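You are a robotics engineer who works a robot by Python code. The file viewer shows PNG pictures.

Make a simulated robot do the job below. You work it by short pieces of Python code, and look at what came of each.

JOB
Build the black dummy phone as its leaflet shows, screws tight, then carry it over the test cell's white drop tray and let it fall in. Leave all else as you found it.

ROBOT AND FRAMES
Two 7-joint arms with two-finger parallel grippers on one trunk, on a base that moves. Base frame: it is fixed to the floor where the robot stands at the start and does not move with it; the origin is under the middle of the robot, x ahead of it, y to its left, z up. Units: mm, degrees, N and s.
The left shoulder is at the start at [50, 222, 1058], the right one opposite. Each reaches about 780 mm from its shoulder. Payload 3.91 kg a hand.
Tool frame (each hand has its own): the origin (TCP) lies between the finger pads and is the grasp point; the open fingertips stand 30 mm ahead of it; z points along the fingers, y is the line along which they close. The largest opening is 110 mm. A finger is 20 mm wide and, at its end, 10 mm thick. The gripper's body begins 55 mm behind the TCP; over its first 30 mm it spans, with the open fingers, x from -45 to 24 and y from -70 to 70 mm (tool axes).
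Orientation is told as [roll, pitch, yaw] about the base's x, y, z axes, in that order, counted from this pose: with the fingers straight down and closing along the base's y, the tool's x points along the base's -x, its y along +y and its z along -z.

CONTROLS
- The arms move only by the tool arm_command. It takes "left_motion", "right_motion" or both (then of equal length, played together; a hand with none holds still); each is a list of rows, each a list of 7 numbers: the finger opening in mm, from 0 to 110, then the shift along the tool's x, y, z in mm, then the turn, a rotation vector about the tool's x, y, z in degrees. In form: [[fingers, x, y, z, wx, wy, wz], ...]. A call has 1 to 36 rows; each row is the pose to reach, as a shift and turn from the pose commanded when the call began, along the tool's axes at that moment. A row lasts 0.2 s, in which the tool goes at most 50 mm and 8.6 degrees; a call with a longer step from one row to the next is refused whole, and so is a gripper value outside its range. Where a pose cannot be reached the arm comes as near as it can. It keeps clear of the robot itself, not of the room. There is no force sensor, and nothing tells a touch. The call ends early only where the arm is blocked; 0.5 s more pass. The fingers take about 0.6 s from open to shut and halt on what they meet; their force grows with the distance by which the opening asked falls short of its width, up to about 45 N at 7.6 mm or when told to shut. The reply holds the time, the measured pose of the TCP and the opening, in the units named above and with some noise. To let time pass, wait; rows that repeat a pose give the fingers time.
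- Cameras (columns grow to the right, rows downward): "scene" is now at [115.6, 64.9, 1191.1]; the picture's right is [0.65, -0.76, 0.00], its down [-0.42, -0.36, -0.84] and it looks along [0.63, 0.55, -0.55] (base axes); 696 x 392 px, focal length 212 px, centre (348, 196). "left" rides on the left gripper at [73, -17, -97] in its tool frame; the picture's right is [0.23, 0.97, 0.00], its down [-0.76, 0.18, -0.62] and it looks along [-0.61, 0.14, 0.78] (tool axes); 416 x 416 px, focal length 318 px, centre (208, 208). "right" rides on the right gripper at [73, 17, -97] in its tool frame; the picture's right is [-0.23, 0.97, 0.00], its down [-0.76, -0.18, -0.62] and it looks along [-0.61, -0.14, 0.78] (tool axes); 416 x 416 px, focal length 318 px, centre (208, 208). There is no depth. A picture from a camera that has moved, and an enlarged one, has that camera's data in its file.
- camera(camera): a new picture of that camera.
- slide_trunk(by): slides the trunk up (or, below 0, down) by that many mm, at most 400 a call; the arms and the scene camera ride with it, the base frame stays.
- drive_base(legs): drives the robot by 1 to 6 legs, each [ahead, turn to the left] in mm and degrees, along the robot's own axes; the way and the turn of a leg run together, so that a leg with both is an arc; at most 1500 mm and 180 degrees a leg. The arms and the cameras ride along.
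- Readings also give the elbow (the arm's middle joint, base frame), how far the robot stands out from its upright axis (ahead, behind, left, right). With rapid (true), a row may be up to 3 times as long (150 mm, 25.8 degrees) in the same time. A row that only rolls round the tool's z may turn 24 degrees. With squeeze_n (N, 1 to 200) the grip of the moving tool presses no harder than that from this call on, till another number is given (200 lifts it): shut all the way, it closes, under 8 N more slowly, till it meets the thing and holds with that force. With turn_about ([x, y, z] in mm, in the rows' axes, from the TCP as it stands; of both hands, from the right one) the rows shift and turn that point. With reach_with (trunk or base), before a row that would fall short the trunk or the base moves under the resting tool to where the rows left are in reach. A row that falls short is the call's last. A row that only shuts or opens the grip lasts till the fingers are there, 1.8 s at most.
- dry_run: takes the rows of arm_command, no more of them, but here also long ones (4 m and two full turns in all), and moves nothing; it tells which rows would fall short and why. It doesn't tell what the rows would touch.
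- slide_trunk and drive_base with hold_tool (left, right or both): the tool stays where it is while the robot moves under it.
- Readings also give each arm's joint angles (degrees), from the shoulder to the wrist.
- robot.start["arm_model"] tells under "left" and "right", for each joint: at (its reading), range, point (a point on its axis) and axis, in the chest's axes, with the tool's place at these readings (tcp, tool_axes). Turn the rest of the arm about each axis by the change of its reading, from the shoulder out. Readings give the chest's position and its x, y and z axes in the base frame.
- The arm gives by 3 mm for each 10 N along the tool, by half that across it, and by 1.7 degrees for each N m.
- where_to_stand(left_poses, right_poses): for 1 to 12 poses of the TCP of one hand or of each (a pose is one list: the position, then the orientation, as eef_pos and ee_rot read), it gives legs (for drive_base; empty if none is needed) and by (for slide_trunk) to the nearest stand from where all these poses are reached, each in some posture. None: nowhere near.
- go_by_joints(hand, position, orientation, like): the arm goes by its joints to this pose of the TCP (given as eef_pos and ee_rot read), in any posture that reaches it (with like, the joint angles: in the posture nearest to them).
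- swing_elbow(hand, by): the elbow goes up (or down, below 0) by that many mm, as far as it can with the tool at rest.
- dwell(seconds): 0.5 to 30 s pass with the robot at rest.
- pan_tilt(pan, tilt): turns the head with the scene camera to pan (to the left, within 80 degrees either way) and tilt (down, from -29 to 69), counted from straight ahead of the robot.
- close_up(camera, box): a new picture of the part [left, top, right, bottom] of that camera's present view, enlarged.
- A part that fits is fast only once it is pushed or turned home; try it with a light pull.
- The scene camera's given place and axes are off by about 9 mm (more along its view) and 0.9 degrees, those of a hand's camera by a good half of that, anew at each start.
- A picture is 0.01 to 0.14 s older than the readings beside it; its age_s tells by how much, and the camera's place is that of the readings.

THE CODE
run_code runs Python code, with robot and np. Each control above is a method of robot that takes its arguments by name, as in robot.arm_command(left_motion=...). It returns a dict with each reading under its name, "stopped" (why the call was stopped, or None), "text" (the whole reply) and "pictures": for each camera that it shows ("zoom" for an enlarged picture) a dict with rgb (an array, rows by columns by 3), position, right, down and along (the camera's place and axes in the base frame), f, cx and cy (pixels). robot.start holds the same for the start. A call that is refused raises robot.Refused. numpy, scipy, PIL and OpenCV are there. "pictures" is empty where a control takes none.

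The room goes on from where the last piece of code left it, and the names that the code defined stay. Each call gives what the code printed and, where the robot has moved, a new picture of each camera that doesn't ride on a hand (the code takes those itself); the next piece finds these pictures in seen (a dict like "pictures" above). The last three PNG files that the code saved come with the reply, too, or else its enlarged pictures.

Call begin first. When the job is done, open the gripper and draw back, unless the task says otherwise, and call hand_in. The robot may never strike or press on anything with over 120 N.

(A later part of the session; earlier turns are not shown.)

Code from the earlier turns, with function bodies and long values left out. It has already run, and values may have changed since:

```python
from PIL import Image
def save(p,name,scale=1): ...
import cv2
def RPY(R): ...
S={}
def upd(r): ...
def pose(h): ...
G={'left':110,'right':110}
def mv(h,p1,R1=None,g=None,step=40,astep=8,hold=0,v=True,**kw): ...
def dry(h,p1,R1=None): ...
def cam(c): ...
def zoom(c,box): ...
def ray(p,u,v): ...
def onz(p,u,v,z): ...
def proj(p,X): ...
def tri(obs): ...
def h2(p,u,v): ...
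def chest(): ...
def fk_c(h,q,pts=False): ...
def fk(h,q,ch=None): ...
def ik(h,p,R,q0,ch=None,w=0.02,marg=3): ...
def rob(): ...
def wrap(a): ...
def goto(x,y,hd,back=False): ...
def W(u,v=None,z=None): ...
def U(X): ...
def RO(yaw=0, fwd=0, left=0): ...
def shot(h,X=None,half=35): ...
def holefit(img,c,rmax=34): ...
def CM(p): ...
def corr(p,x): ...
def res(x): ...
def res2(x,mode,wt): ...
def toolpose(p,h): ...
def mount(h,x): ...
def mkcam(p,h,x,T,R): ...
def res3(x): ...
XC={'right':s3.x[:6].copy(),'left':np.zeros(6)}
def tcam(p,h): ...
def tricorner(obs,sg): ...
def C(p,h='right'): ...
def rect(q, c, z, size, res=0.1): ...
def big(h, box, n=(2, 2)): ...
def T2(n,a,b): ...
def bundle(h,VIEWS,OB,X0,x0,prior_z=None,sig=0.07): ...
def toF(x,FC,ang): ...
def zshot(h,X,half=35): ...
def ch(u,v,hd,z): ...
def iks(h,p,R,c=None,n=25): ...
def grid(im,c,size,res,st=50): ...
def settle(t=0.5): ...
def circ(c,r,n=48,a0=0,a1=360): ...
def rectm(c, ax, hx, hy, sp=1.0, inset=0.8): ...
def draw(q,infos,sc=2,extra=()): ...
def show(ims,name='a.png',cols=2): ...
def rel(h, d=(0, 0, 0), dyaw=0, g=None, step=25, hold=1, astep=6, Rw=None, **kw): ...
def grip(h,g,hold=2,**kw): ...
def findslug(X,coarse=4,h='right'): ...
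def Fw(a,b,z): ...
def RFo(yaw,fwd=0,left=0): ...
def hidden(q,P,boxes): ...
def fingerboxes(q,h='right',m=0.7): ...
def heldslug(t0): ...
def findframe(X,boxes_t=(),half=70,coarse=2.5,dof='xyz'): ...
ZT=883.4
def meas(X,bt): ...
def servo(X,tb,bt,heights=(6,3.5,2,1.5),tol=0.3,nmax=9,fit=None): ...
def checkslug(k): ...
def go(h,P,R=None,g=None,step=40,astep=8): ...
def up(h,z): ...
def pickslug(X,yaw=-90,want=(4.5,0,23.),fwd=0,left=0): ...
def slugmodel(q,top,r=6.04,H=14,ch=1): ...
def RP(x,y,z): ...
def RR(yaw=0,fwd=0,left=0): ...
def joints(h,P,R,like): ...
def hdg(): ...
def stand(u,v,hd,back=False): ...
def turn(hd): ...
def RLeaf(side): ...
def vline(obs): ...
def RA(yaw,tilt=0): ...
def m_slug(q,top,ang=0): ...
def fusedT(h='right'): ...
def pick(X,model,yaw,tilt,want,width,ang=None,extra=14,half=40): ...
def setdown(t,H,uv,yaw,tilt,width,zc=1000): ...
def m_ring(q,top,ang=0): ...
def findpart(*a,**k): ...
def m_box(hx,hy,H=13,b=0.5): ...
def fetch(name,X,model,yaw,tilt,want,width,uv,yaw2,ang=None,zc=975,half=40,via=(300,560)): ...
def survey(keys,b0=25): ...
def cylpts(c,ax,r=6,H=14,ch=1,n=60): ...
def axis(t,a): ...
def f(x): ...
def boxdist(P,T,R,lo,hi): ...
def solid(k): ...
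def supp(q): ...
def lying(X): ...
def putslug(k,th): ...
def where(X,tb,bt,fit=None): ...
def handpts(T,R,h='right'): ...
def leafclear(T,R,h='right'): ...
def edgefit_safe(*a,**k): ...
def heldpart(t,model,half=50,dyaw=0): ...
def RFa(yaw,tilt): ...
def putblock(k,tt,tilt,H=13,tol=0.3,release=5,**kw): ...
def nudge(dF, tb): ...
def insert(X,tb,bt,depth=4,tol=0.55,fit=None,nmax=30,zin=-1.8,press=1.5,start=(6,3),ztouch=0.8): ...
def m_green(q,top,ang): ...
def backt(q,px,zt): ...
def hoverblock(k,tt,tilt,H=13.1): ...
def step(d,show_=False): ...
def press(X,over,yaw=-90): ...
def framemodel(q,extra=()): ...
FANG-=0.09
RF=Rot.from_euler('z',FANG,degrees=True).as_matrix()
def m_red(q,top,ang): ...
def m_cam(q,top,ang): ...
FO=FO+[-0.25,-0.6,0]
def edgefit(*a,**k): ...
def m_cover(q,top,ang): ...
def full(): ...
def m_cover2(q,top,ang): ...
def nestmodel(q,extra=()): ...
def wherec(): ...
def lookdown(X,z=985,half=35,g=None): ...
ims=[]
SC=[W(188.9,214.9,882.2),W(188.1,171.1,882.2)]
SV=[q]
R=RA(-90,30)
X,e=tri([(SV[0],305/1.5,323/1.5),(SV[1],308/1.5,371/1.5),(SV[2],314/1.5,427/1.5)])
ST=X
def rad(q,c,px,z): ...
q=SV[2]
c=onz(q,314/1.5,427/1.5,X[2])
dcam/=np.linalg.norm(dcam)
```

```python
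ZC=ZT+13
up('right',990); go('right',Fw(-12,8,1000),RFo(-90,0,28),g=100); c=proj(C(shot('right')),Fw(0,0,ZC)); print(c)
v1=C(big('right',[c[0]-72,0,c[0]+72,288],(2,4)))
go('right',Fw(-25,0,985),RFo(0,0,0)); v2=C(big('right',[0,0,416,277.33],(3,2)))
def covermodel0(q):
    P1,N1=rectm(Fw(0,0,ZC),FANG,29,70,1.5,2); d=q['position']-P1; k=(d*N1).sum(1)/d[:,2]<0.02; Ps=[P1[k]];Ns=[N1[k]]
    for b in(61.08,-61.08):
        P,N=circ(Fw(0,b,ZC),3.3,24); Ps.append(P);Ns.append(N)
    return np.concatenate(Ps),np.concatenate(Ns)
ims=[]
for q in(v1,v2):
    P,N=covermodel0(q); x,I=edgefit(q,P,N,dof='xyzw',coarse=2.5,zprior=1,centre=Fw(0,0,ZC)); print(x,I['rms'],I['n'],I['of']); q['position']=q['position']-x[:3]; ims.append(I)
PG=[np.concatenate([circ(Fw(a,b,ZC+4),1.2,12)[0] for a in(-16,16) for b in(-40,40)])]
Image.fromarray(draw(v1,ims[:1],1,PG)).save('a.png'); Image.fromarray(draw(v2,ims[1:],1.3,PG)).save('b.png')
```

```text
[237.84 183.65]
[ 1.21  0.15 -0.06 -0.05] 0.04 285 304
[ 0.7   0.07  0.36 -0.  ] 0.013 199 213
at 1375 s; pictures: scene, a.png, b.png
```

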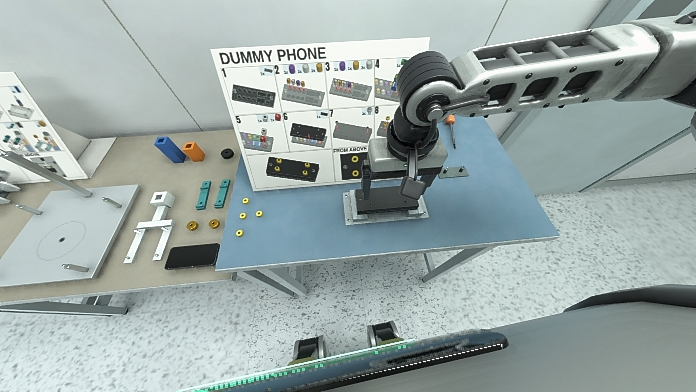

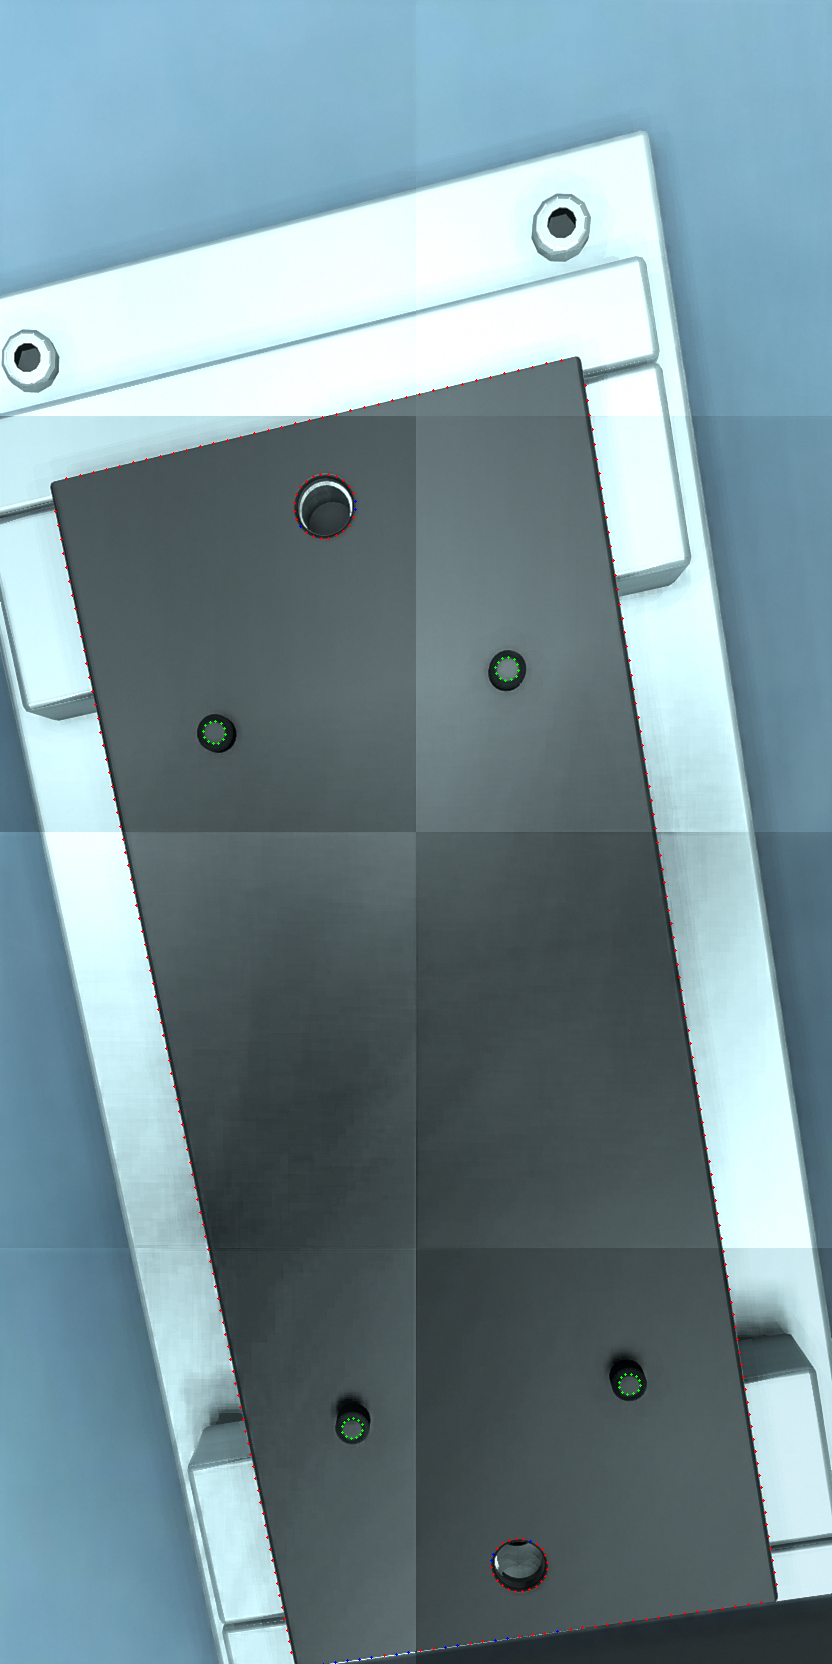

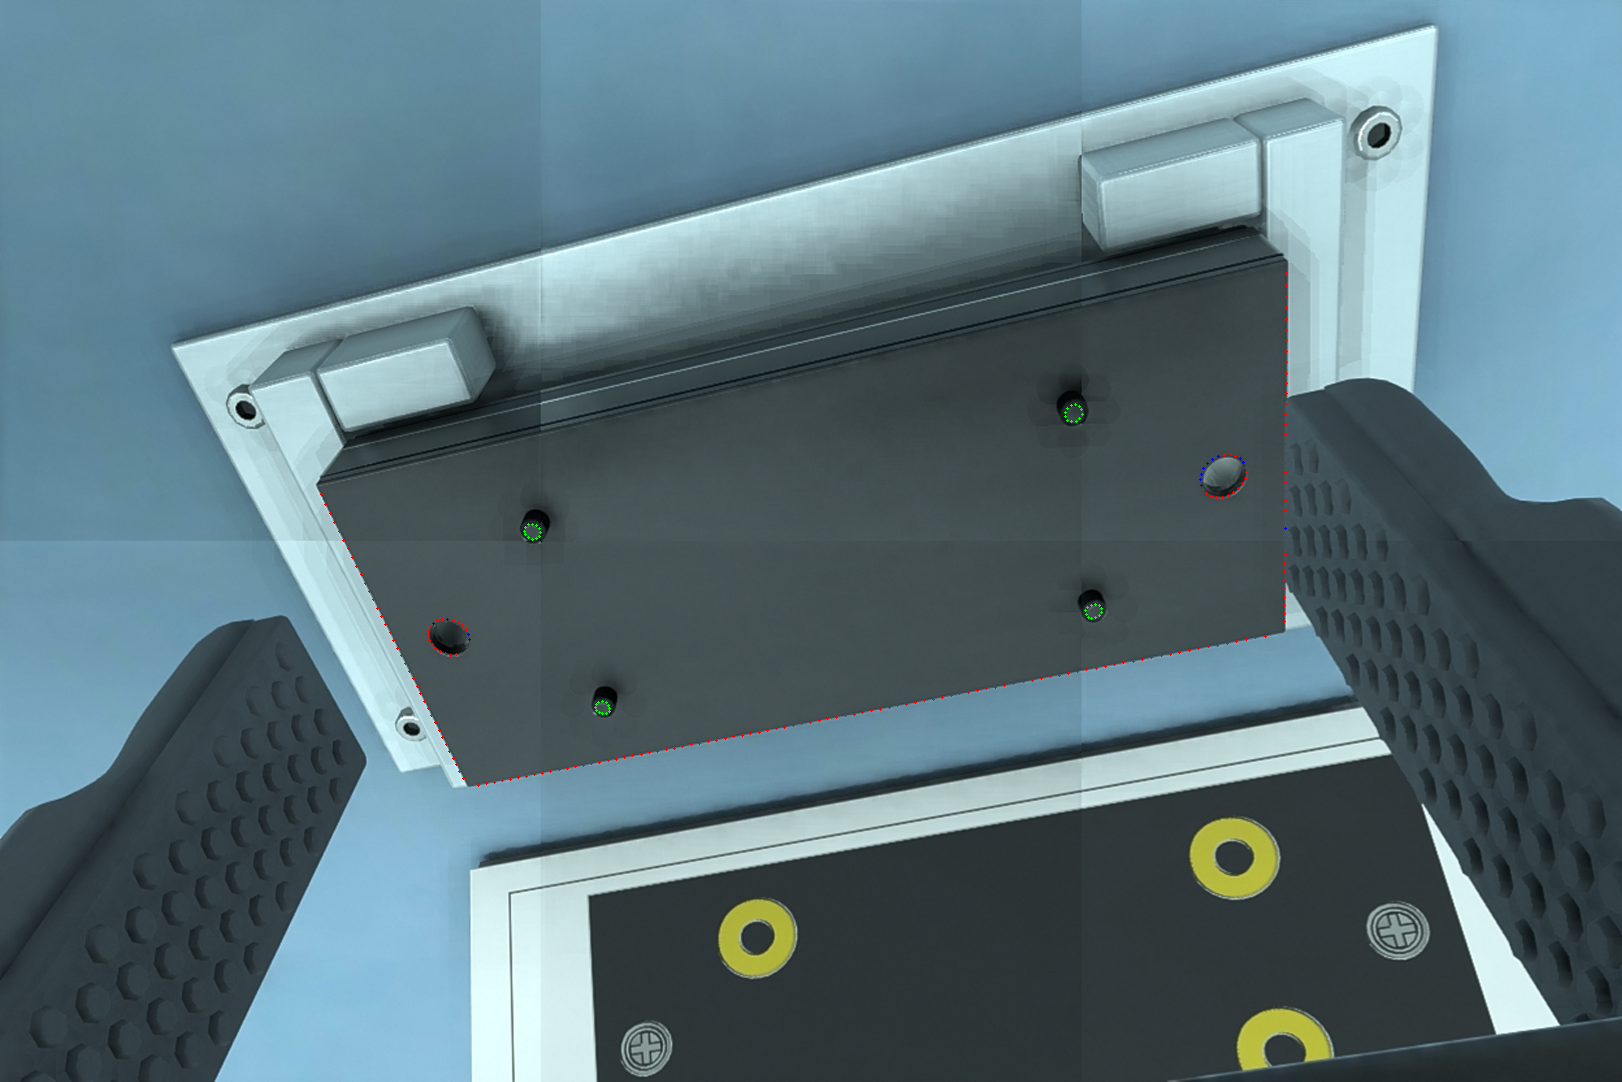

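```python
FO=FO+[0.9,0.1,0]
PEGS=[(a,b) for a in(16,-16) for b in(40,-40)]; DONE=set()
def covermodel(q,extra=()):
    P1,N1=rectm(Fw(0,0,ZC-0.1),FANG,29,70,1.0,2); d=q['position']-P1; k=(d*N1).sum(1)/d[:,2]<0.02; Ps=[P1[k]];Ns=[N1[k]]; pl=[np.zeros(k.sum())]; B=fingerboxes(q)+list(extra)
    for b in(61.08,-61.08):
        if b in DONE: B.append((Fw(0,b,ZC+5),RF,(5,5,6))); continue
        P,N=circ(Fw(0,b,ZC),3.3,24); d=P-q['position']; k=(d*N).sum(1)>0; Ps.append(P[k]);Ns.append(N[k]); pl.append(np.zeros(k.sum()))
    for a,b in PEGS:
        if (a,b) in DONE:
            P,N=circ(Fw(a,b,ZC+RH),2.97,24); Ps.append(P);Ns.append(N); pl.append(np.ones(24)); B.append((Fw(a,b,ZC+3.5),RF,(7.3,7.3,4))); continue
        P,N=circ(Fw(a,b,ZC+4),1.2,14); Ps.append(P);Ns.append(N); pl.append(-np.ones(14))
    P,N,pl=np.concatenate(Ps),np.concatenate(Ns),np.concatenate(pl); a=proj(q,P); H,Wd=q['rgb'].shape[:2]
    k=~hidden(q,P,B)&(a[:,0]>8)&(a[:,1]>8)&(a[:,0]<Wd-8)&(a[:,1]<H-8); return P[k],N[k],pl[k]
RH=8.5
def m_screw(q,top,ang=0):
    P1,N1=circ(top,3.62,40); P2,N2=circ(top,2.87,32); d=q['position']-top; az=np.degrees(np.arctan2(d[1],d[0])); P3,N3=circ(top-[0,0,4],4.5,16,az-60,az+60)
    return np.r_[P1,P2,P3],np.r_[N1,N2,N3]
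def pickscrew(X):
    go('right',W(150,260,1000),RO(-90),g=30); R=RO(-90); want=np.array([0,0,26.7])
    go('right',X+[0,0,22]-R@want,R)
    top,a,t,q,I=findpart(X,m_screw,None,3,30,zp=0.15); assert I['rms']<0.1
    for hgt in (7,0,0):
        rel('right',q['R']@(t-want)*(1 if hgt or np.abs(t-want).max()>2 else 0.7)+[0,0,hgt],g=20,step=6); settle()
        top,a,t,q,I=findpart(np.r_[top[:2],882.5],m_screw,None,1.5,30,zp=0.15); assert I['rms']<0.1
        if hgt==0 and abs(t[0])<0.5 and abs(t[2]-want[2])<0.5 and abs(t[1])<0.8: break
    ims=[draw(q,[I],1.5)]; print('opening',grip('right',0,4,squeeze_n=30)); rel('right',[0,0,4],step=2); rel('right',[0,0,26],step=6); settle()
    t[1]=0; T,R=pose('right'); q=C(zshot('right',T+R@(t+[0,0,4]),30)); top=q['T']+q['R']@t; P,N=m_screw(q,top); k=~hidden(q,P,fingerboxes(q,m=0.2))
    x,I=edgefit(q,P[k],N[k],dof='xy',coarse=1); t=q['R'].T@(top+x[:3]-q['T']); print('held',t,I['rms'],I['n'],I['of'],S['right_opening']); ims.append(draw(q,[I],1.5)); return t,ims,q
ts,ims,qs=pickscrew(ST)
T,R=pose('right'); c=proj(cam('scene'),T+[0,0,-32]); hz=zoom('scene',[c[0]-35,c[1]-20,c[0]+35,c[1]+20]); show(ims+[hz['rgb']],cols=2)
```

```text
part [188.73 213.87 882.67] None tool [ 1.76  0.97 47.5 ] 0.015 88 / 88
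  part [189.09 213.59 882.55] None tool [-0.93 -1.01 33.79] 0.017 87 / 88
  part [189.15 214.5  882.5 ] None tool [-0.27 -0.71 26.44] 0.012 81 / 88
opening 7.7
held [-0.25  0.04 26.44] 0.014 43 46 7.6
at 1387 s; pictures: scene, a.png
```

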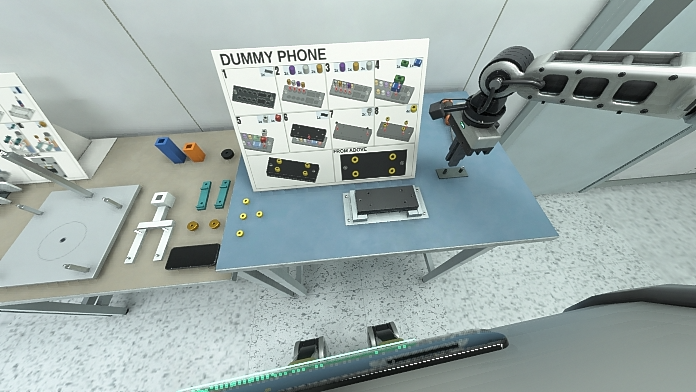

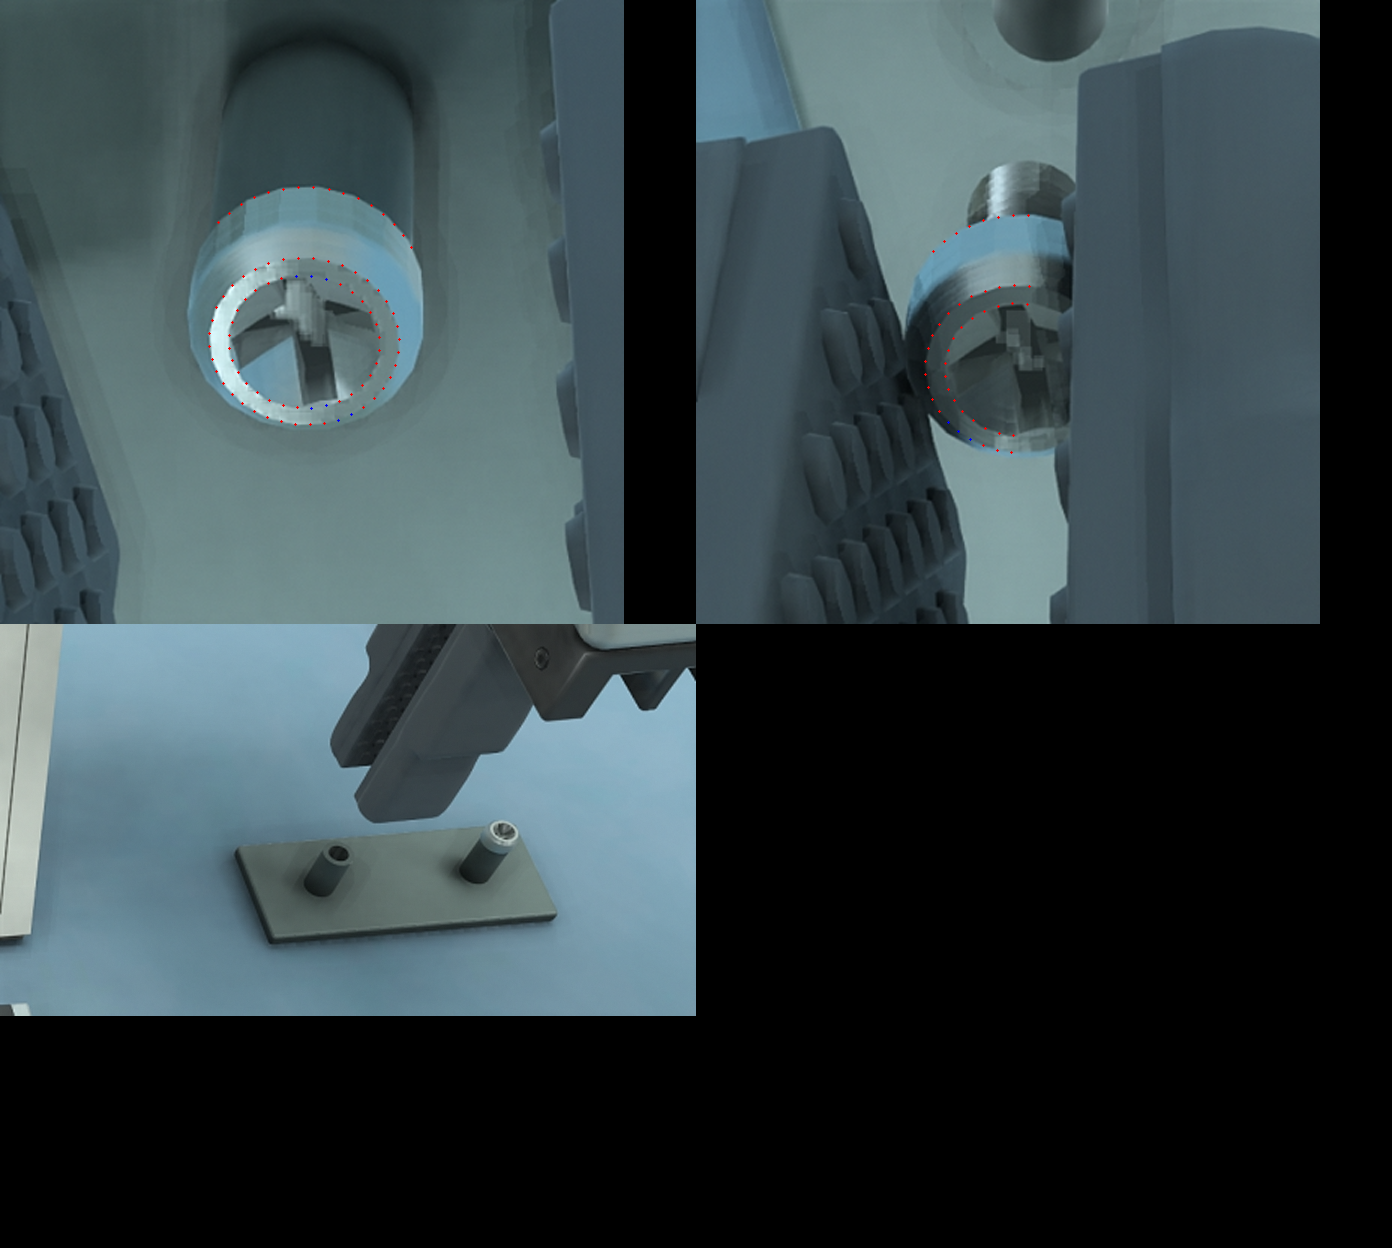

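```python
top=qs['T']+qs['R']@ts; dcam=qs['position']-top; dcam[2]=0; dcam/=np.linalg.norm(dcam)
for dz in(10,11,12,13,14): print(dz,proj(qs,top+dcam*2.45-[0,0,dz])*1.5)
b=-61.08; X=Fw(0,b,ZC); R=RFo(-90); SLEN=13
tb=ts+[0,0,SLEN]; bt=[(ts+[0,0,6],(5,5,7))]; cur=(X,tb,bt,covermodel)
up('right',985); go('right',X+[0,0,45]-R@tb,R); go('right',X+[0,0,14]-R@tb,R,step=15)
e,q,I=where(*cur); print(e,I['rms'],I['n'],I['of'])
for hgt in(6,3): e,q,I=step(np.r_[-e[:2]*0.9,hgt-e[2]])
show([draw(q,[I],1),draw(zshot('right',X+[0,0,6],30),[],2)])
```

```text
10 [333.71 192.7 ]
11 [334.3  181.37]
12 [334.88 170.17]
13 [335.45 159.1 ]
14 [336.02 148.16]
[ 0.92 -1.54 14.78] 0.009 158 160
[-0.83  1.39 -8.78] -> [ 0.28 -0.18  5.62] 0.01 147 yaw -90.37
[-0.25  0.16 -2.62] -> [0.41 0.4  3.03] 0.01 146 yaw -90.37
at 1395 s; pictures: scene, a.png
```

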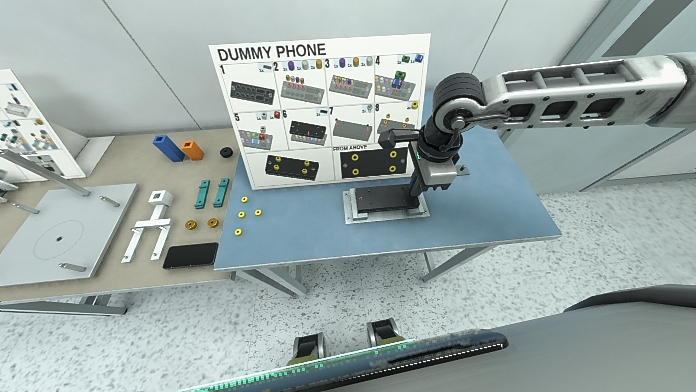

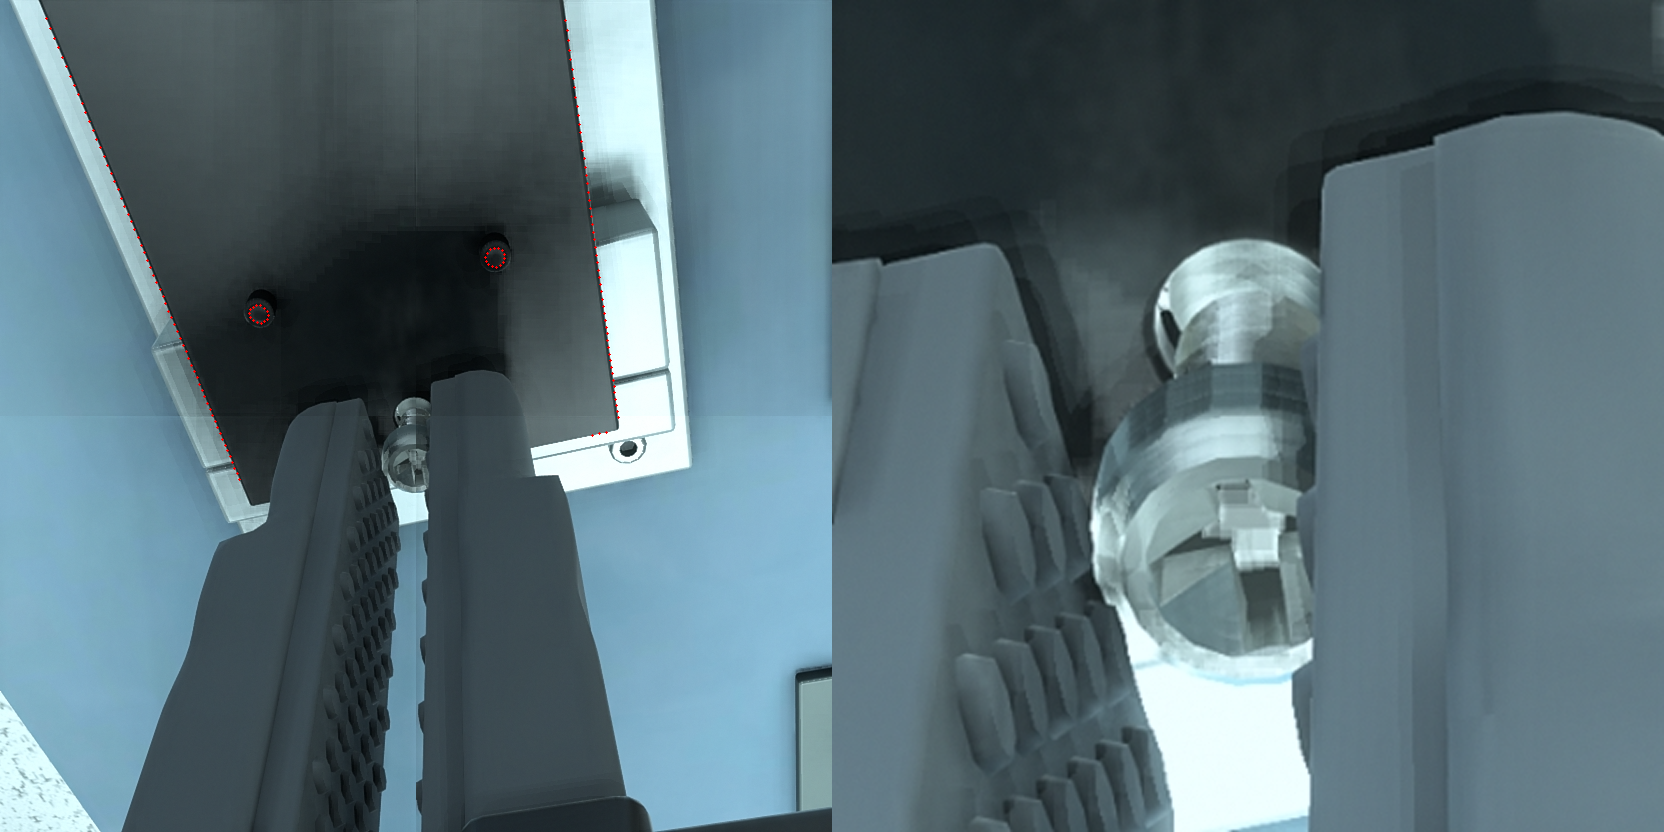

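```python
e,q,I=where(*cur); print(e,I['rms'],I['n'],I['x'],S['right_joint angles'],S['right_opening'])
show([draw(q,[I],1.0)],'a.png',1)
p=cam('right'); save(p['rgb'],'b.png') if False else None
```

```text
[0.41 0.4  3.03] 0.01 146 [-0.07 -0.58 -0.81  0.03] [81.2, 56.5, -101.4, 122.1, -104.2, 76.6, -17.3] 7.6
at 1395 s; pictures: a.png
```

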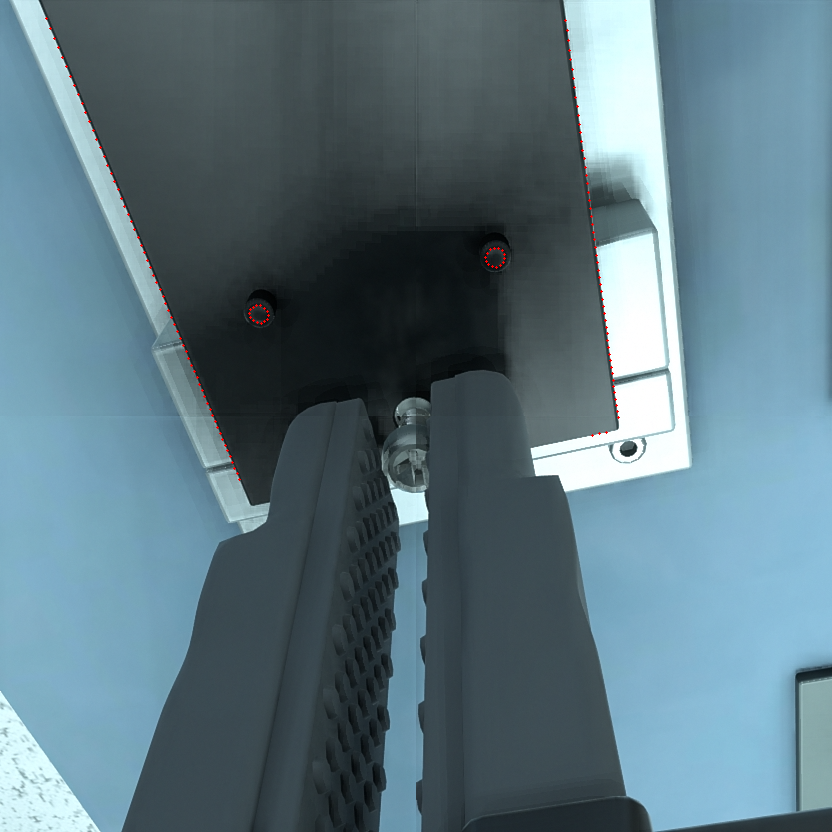

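```python
def zs(half=22):
    T,R=pose('right'); return C(zshot('right',T+R@(ts+[0,0,7]),half))
ims=[zs()['rgb']]
e,q,I=step([-0.3,-0.3,-1.5]); 
e,q,I=step([-0.3*e[0],-0.3*e[1],-1.1]); ims.append(zs()['rgb'])
show(ims)
```

```text
[-0.3 -0.3 -1.5] -> [0.39 0.39 1.99] 0.008 147 yaw -90.36
[-0.12 -0.12 -1.1 ] -> [ 0.22 -0.55 -0.06] 0.01 145 yaw -90.36
at 1397 s; pictures: scene, a.png
```

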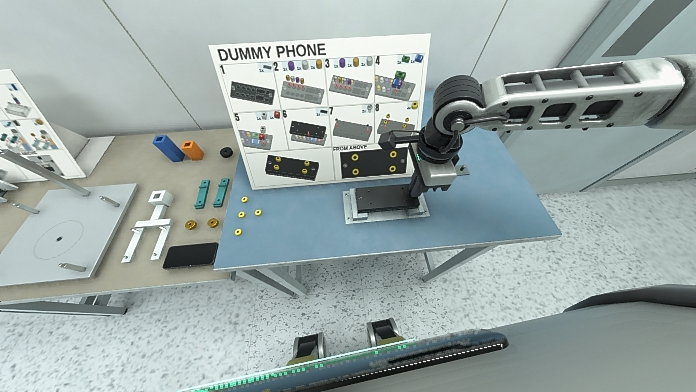

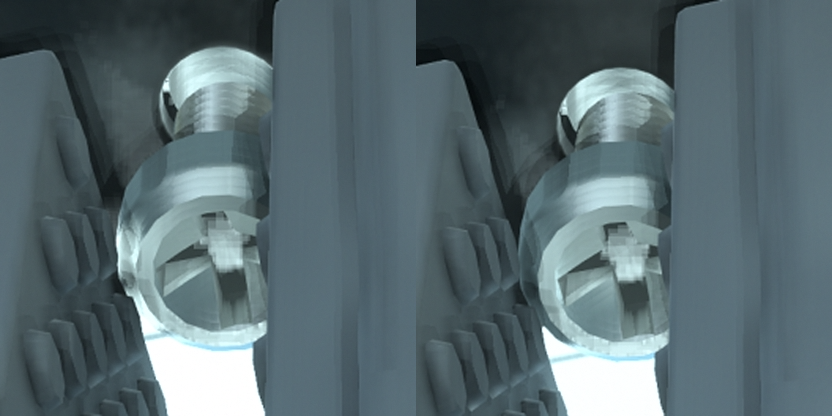

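```python
ims=[]
for k in range(3):
    e,q,I=step([-0.25*e[0],-0.25*e[1],-1.05]); ims.append(zs()['rgb'])
show(ims,cols=3)
```

```text
[-0.06  0.14 -1.05] -> [ 0.22 -0.54 -1.1 ] 0.011 145 yaw -90.38
[-0.05  0.13 -1.05] -> [ 0.15 -0.47 -2.16] 0.01 144 yaw -90.36
[-0.04  0.12 -1.05] -> [ 0.19  0.53 -3.28] 0.015 145 yaw -90.39
at 1400 s; pictures: scene, a.png
```

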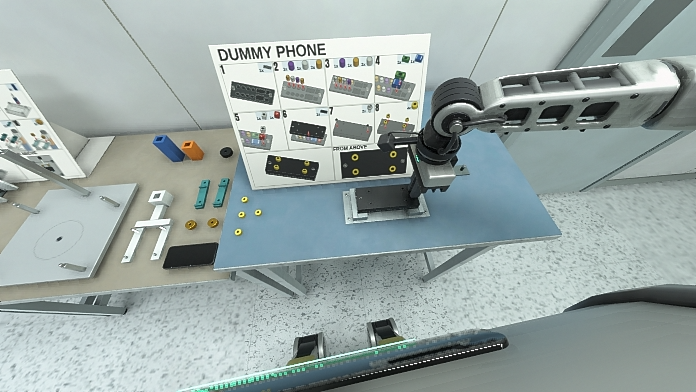

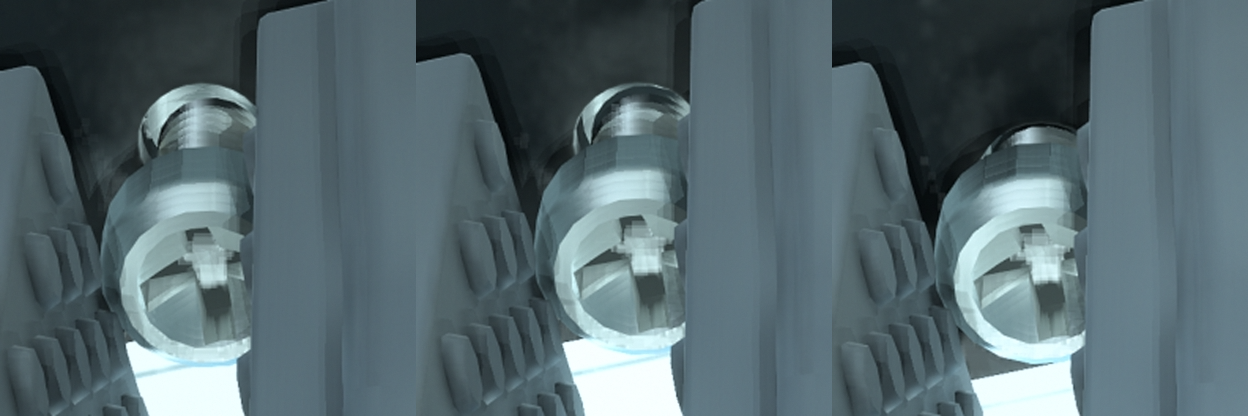

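```python
def headfit(t0=None,half=22,dof='xyz'):
    t0=ts if t0 is None else t0
    T,R=pose('right'); q=C(zshot('right',T+R@(t0+[0,0,4]),half)); top=q['T']+q['R']@t0
    P,N=m_screw(q,top); k=~hidden(q,P,fingerboxes(q,m=0.2))
    x,I=edgefit(q,P[k],N[k],dof=dof,coarse=0.8,zprior=1.0,centre=top); t=q['R'].T@(top+x[:3]-q['T'])
    return t,q,I
ims=[]
t,q2,I2=headfit(); print(t,I2['rms'],I2['n'],I2['of']); ims.append(draw(q2,[I2],1))
for k in range(2):
    e,q,I=step([-0.3*e[0],-0.3*e[1],-1.05]); t,q2,I2=headfit(); print(t,I2['rms'],I2['n'],I2['of']); ims.append(draw(q2,[I2],1))
show(ims,cols=3)
```

```text
[ 0.2   0.22 25.63] 0.022 44 46
[-0.06 -0.16 -1.05] -> [ 0.13  0.41 -4.9 ] 0.008 144 yaw -90.38
[ 0.12  0.18 25.83] 0.022 43 46
[-0.04 -0.12 -1.05] -> [ 0.13  0.41 -4.94] 0.01 144 yaw -90.39
[ 0.18  0.21 25.69] 0.024 44 46
at 1402 s; pictures: scene, a.png
```

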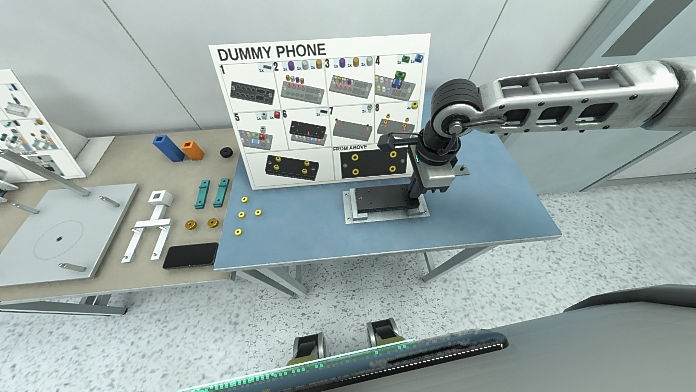

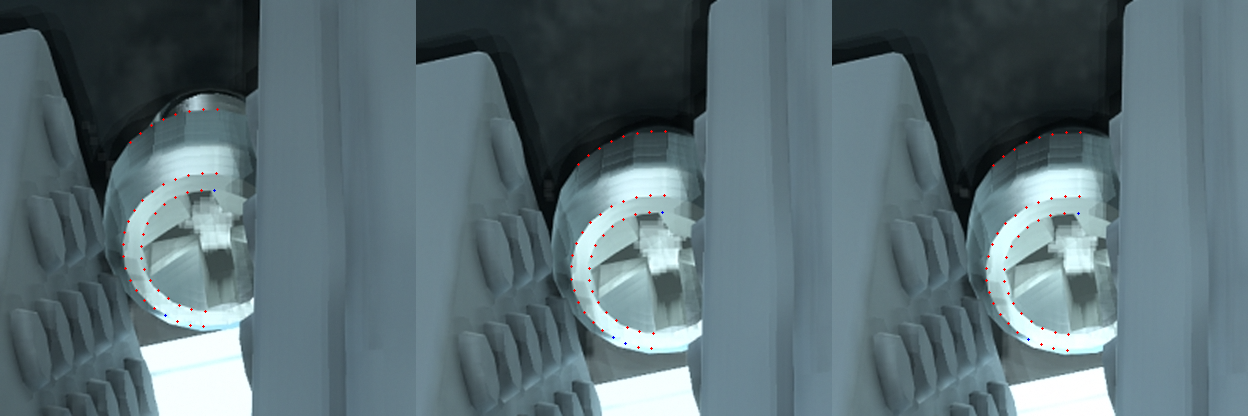

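```python
e,q,I=step([0,-0.1,-1.05]); t,q2,I2=headfit(dof='xy'); print(t,I2['rms']); 
print(S["right joints allow a turn about the tool's z of"],S['right_joint angles'])
show([draw(q,[I],0.8),draw(q2,[I2],1.6)])
```

```text
[ 0.   -0.1  -1.05] -> [ 0.12 -1.27 -4.94] 0.011 122 yaw -90.23
[-0.2   0.07 26.44] 0.022
[190.0, -150.0] [80.2, 56.3, -101.9, 121.7, -105.5, 75.7, -17.1]
at 1403 s; pictures: scene, a.png
```

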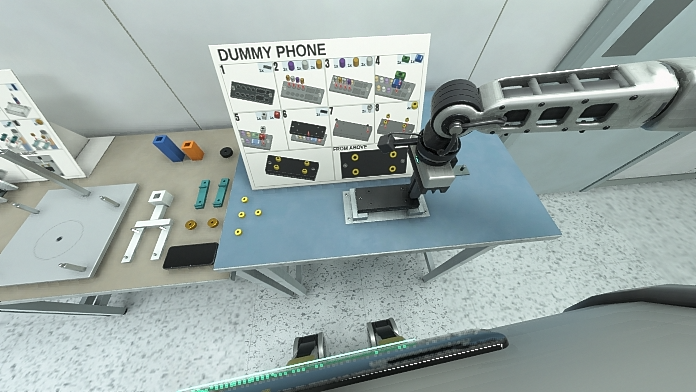

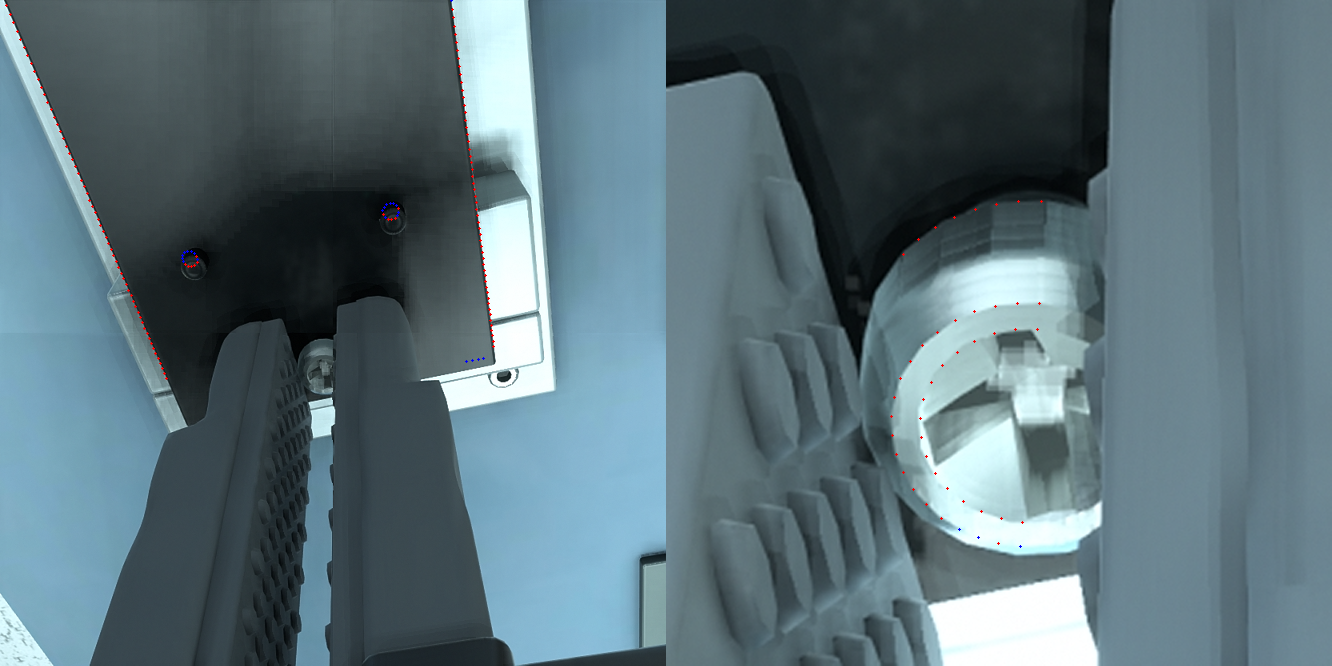

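```python
p=zoom('scene',[320,88,400,150]); save(p['rgb'],'a.png') if False else None
show([p['rgb']],'a.png',1); print(p['rgb'].shape)
```

```text
(392, 696, 3)
at 1403 s; pictures: a.png
```

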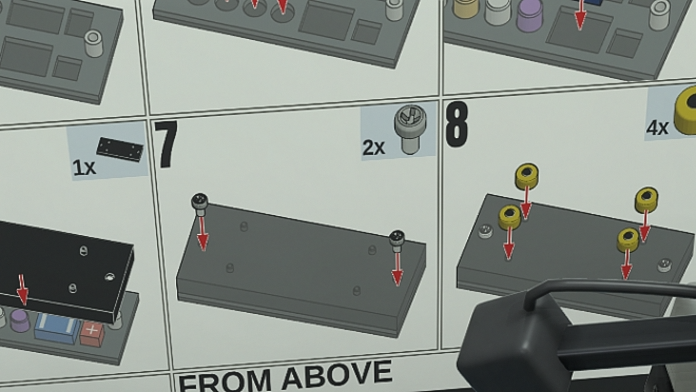

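```python
def roll(a,dz=0,st=15,g=None,hold=1,**kw):
    if g is not None: G['right']=g
    n=int(np.ceil(abs(a)/st)); rows=[[float(G['right']),0,0,dz*k/n,0,0,a*k/n] for k in range(1,n+1)]
    r=upd(robot.arm_command(right_motion=rows+[rows[-1]]*hold,**kw)); 
    if r.get('stopped'): print('STOP',r['stopped'])
    settle(); return r
T0=fusedT(); print(U(T0),S['right_ee_rot'])
ims=[]
for k in range(2):
    roll(88); print(U(fusedT()),S['right_ee_rot'],S['right_opening'],S['right_joint angles']); 
    t,q2,I2=headfit(dof='xy'); print(t,I2['rms']); ims.append(draw(q2,[I2],1)); ims.append(shot('right')['rgb'])
show(ims,cols=4)
```

```text
[110.42 332.14 929.75] [0.0, 0.4, -72.0]
[111.01 332.22 930.18] [-0.2, 0.3, -160.2] 7.6 [74.6, 56.6, -95.6, 121.7, -107.4, 78.7, 70.3]
[-0.21  0.02 26.44] 0.021
[109.96 332.59 929.3 ] [0.0, 0.0, 111.8] 7.6 [69.4, 56.7, -88.9, 121.9, -108.1, 82.4, 157.4]
[-0.2   0.06 26.44] 0.024
at 1407 s; pictures: scene, a.png
```

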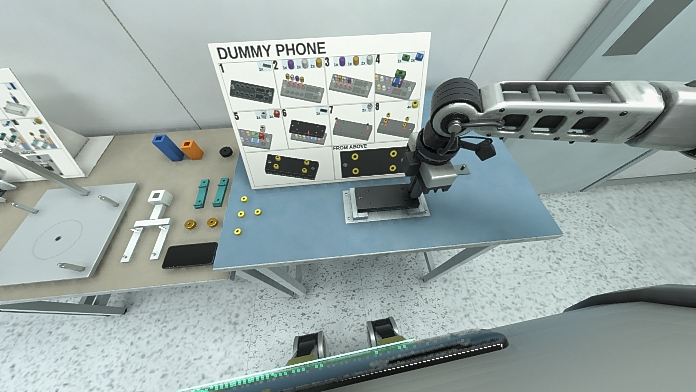

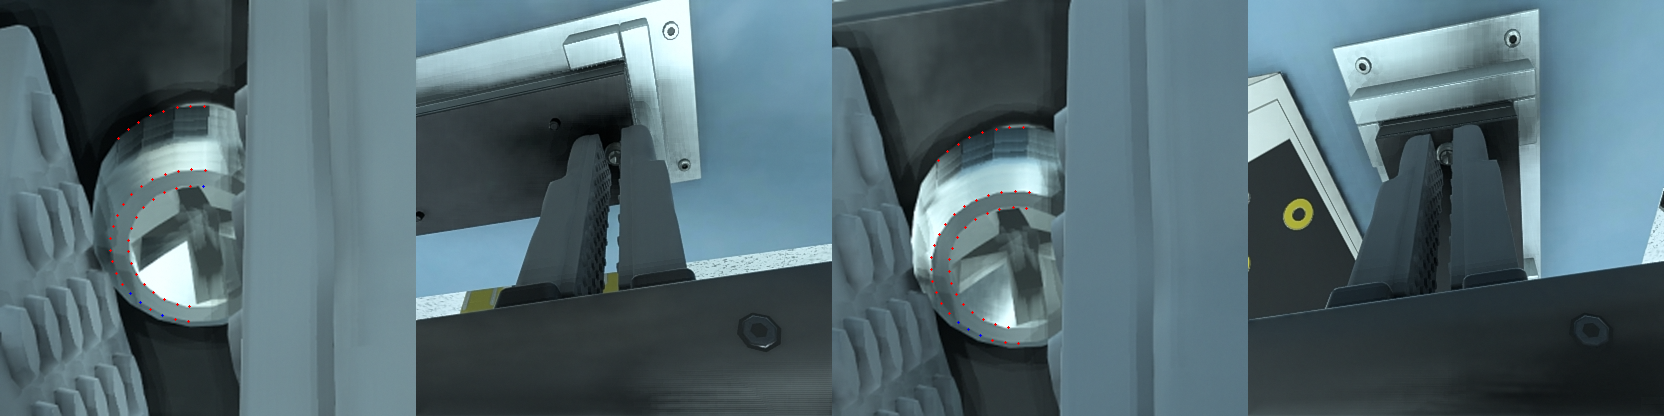

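```python
grip('right',17,2); roll(-176,st=22)
def screwstate(X,h0,t_show=1.0):
    # fit cover (xyzw) and screw head in one big picture; returns head height over the cover and head in tool frame
    c=proj(C(shot('right')),X); hw=140; c=np.clip(c,hw,416-hw); q=C(big('right',[c[0]-hw,0,c[0]+hw,2*hw],(2,2)))
    ex=[(X+[0,0,h0/2],RF,(5,5,h0/2+1))]
    P,N,pl=covermodel(q,ex); x0,I=edgefit(q,P,N,pl,coarse=1.5,zprior=1.5,centre=X,fine=(0.5,))
    x,I=edgefit(q,P+x0[:3],N,pl,dof='xyzw',coarse=0,zprior=1.5,centre=X+x0[:3],fine=(0.4,0.3)); x=x+x0
    Xc=X+x[:3]; top=Xc+[0,0,h0]
    q2=C(zshot('right',top-[0,0,3],22)); top2=q2['T']+q2['R']@(q['R'].T@(top-q['T']))
    P,N=m_screw(q2,top2); k=~hidden(q2,P,fingerboxes(q2,m=0.2))
    y,I2=edgefit(q2,P[k],N[k],dof='xy',coarse=1.5)
    t=q2['R'].T@(top2+y[:3]-q2['T']); A=q['T']+q['R']@t; cpos=q['position']; d=A-cpos
    s=((Xc-cpos)[:2]@d[:2])/(d[:2]@d[:2]); A=cpos+s*d; t=q['R'].T@(A-q['T'])
    return dict(h=A[2]-Xc[2],t=t,res=(A-Xc)[:2],q=q,I=I,q2=q2,I2=I2,x=x)
X=Fw(0,-61.08,ZC)
r=screwstate(X,7.5); print(r['h'],r['t'],r['res'],r['x'],r['I']['rms'],r['I']['n'],r['I']['of'],r['I2']['rms'])
show([draw(r['q'],[r['I']],0.8),draw(r['q2'],[r['I2']],1.6)])
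```

```text
5.692841584642679 [-0.31 -0.57 27.35] [-0.23 -0.  ] [-1.94 -0.89 -0.49 -0.52] 0.013 115 141 0.022
at 1411 s; pictures: scene, a.png
```

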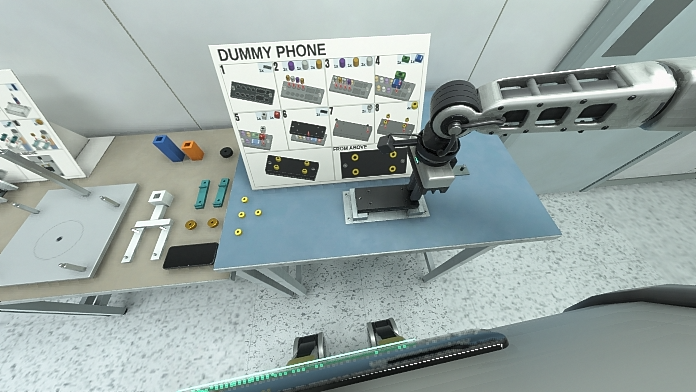

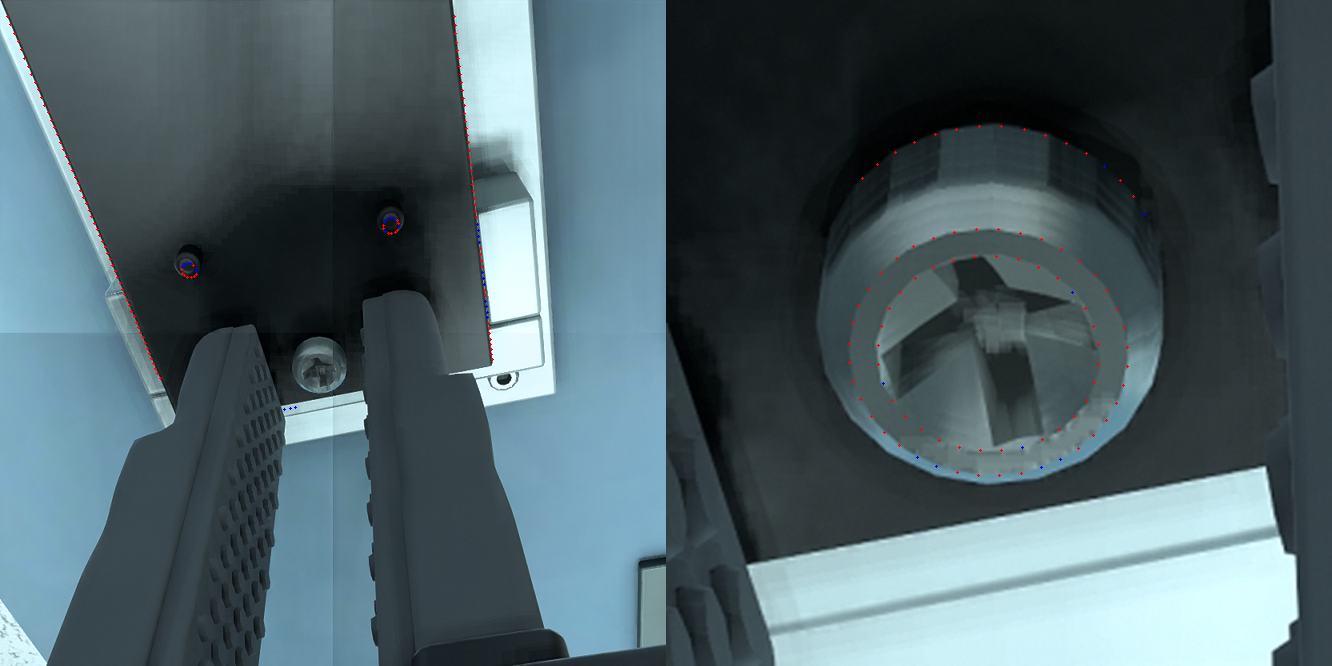

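```python
def coverfit(q,X,ex=()):
    P,N,pl=covermodel(q,ex); best=None
    for db in (0,-1,1,-2,2):
        o=RF@np.array([0,db,0.])
        x0,I=edgefit(q,P+o,N,pl,coarse=1.5 if db==0 else 0,zprior=1.5,centre=X,fine=(0.5,)) if db==0 else edgefit(q,P+o+xb,N,pl,coarse=0,zprior=1.5,centre=X,fine=(0.5,))
        if db==0: xb=x0[:3].copy(); base=np.zeros(3)
        else: base=o+xb
        x0=x0.copy(); x0[:3]+=base
        x,I=edgefit(q,P+x0[:3],N,pl,dof='xyzw',coarse=0,zprior=1.5,centre=X+x0[:3],fine=(0.4,0.3)); x=x+x0
        if best is None or I['n']>best[1]['n']: best=(x,I)
    return best
def screwstate(X,h0):
    c=proj(C(shot('right')),X); hw=140; c=np.clip(c,hw,416-hw); q=C(big('right',[c[0]-hw,0,c[0]+hw,2*hw],(2,2)))
    x,I=coverfit(q,X,[(X+[0,0,h0/2],RF,(5,5,h0/2+1))])
    Xc=X+x[:3]; top=Xc+[0,0,h0]
    q2=C(zshot('right',top-[0,0,3],22)); top2=q2['T']+q2['R']@(q['R'].T@(top-q['T']))
    P,N=m_screw(q2,top2); k=~hidden(q2,P,fingerboxes(q2,m=0.2))
    y,I2=edgefit(q2,P[k],N[k],dof='xy',coarse=1.5)
    t=q2['R'].T@(top2+y[:3]-q2['T']); A=q['T']+q['R']@t; cpos=q['position']; d=A-cpos
    s=((Xc-cpos)[:2]@d[:2])/(d[:2]@d[:2]); A=cpos+s*d; t=q['R'].T@(A-q['T'])
    r=dict(h=A[2]-Xc[2],t=t,res=(A-Xc)[:2],q=q,I=I,q2=q2,I2=I2,x=x)
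    print('h %.2f'%r['h'],'t',t,'res',r['res'],'x',x,I['rms'],I['n'],I['of'],I2['rms']); return r
r=screwstate(X,7.5)
show([draw(r['q'],[r['I']],0.8),draw(r['q2'],[r['I2']],1.6)])
```

```text
h 6.95 t [ 0.36 -0.36 26.11] res [0. 0.] x [-2.18 -0.2  -0.5  -0.54] 0.018 127 141 0.023
at 1411 s; pictures: a.png
```

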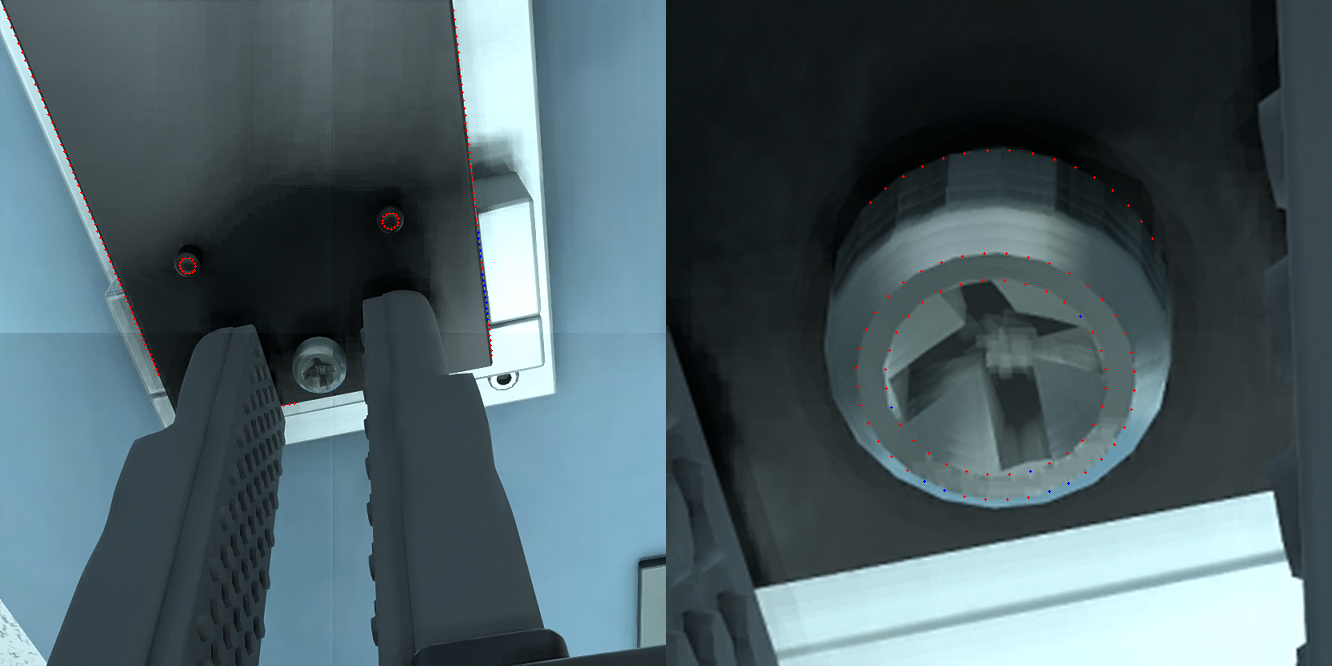

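```python
def halfturn(X,r,a=176,dz=0.6,tz=26.6,sq=30):
    for k in range(3):
        d=r['t']-[0,0,tz]
        if abs(d[0])<0.6 and abs(d[1])<0.8 and abs(d[2])<0.6: break
        rel('right',r['q']['R']@d*0.8,step=3); settle(); r=screwstate(X,r['h'])
    o=grip('right',0,4,squeeze_n=sq); ims=[zs()['rgb']]
    roll(a,dz); ims.append(zs()['rgb']); print('opening',o,S['right_opening'],S['right_ee_rot'],S['right_joint angles'][6])
    grip('right',17,2); roll(-a,st=22)
    r=screwstate(X,max(4,r['h']-a/180)); ims.append(draw(r['q2'],[r['I2']],1)); return r,ims
r,ims=halfturn(X,r); show(ims,cols=3)
```

```text
opening 7.6 7.6 [-0.2, -0.2, 112.2] 157.0
h 6.51 t [-0.61 -0.43 26.21] res [-0.05 -0.  ] x [-1.22 -0.56 -0.69 -0.18] 0.015 135 136 0.032
at 1419 s; pictures: scene, a.png
```

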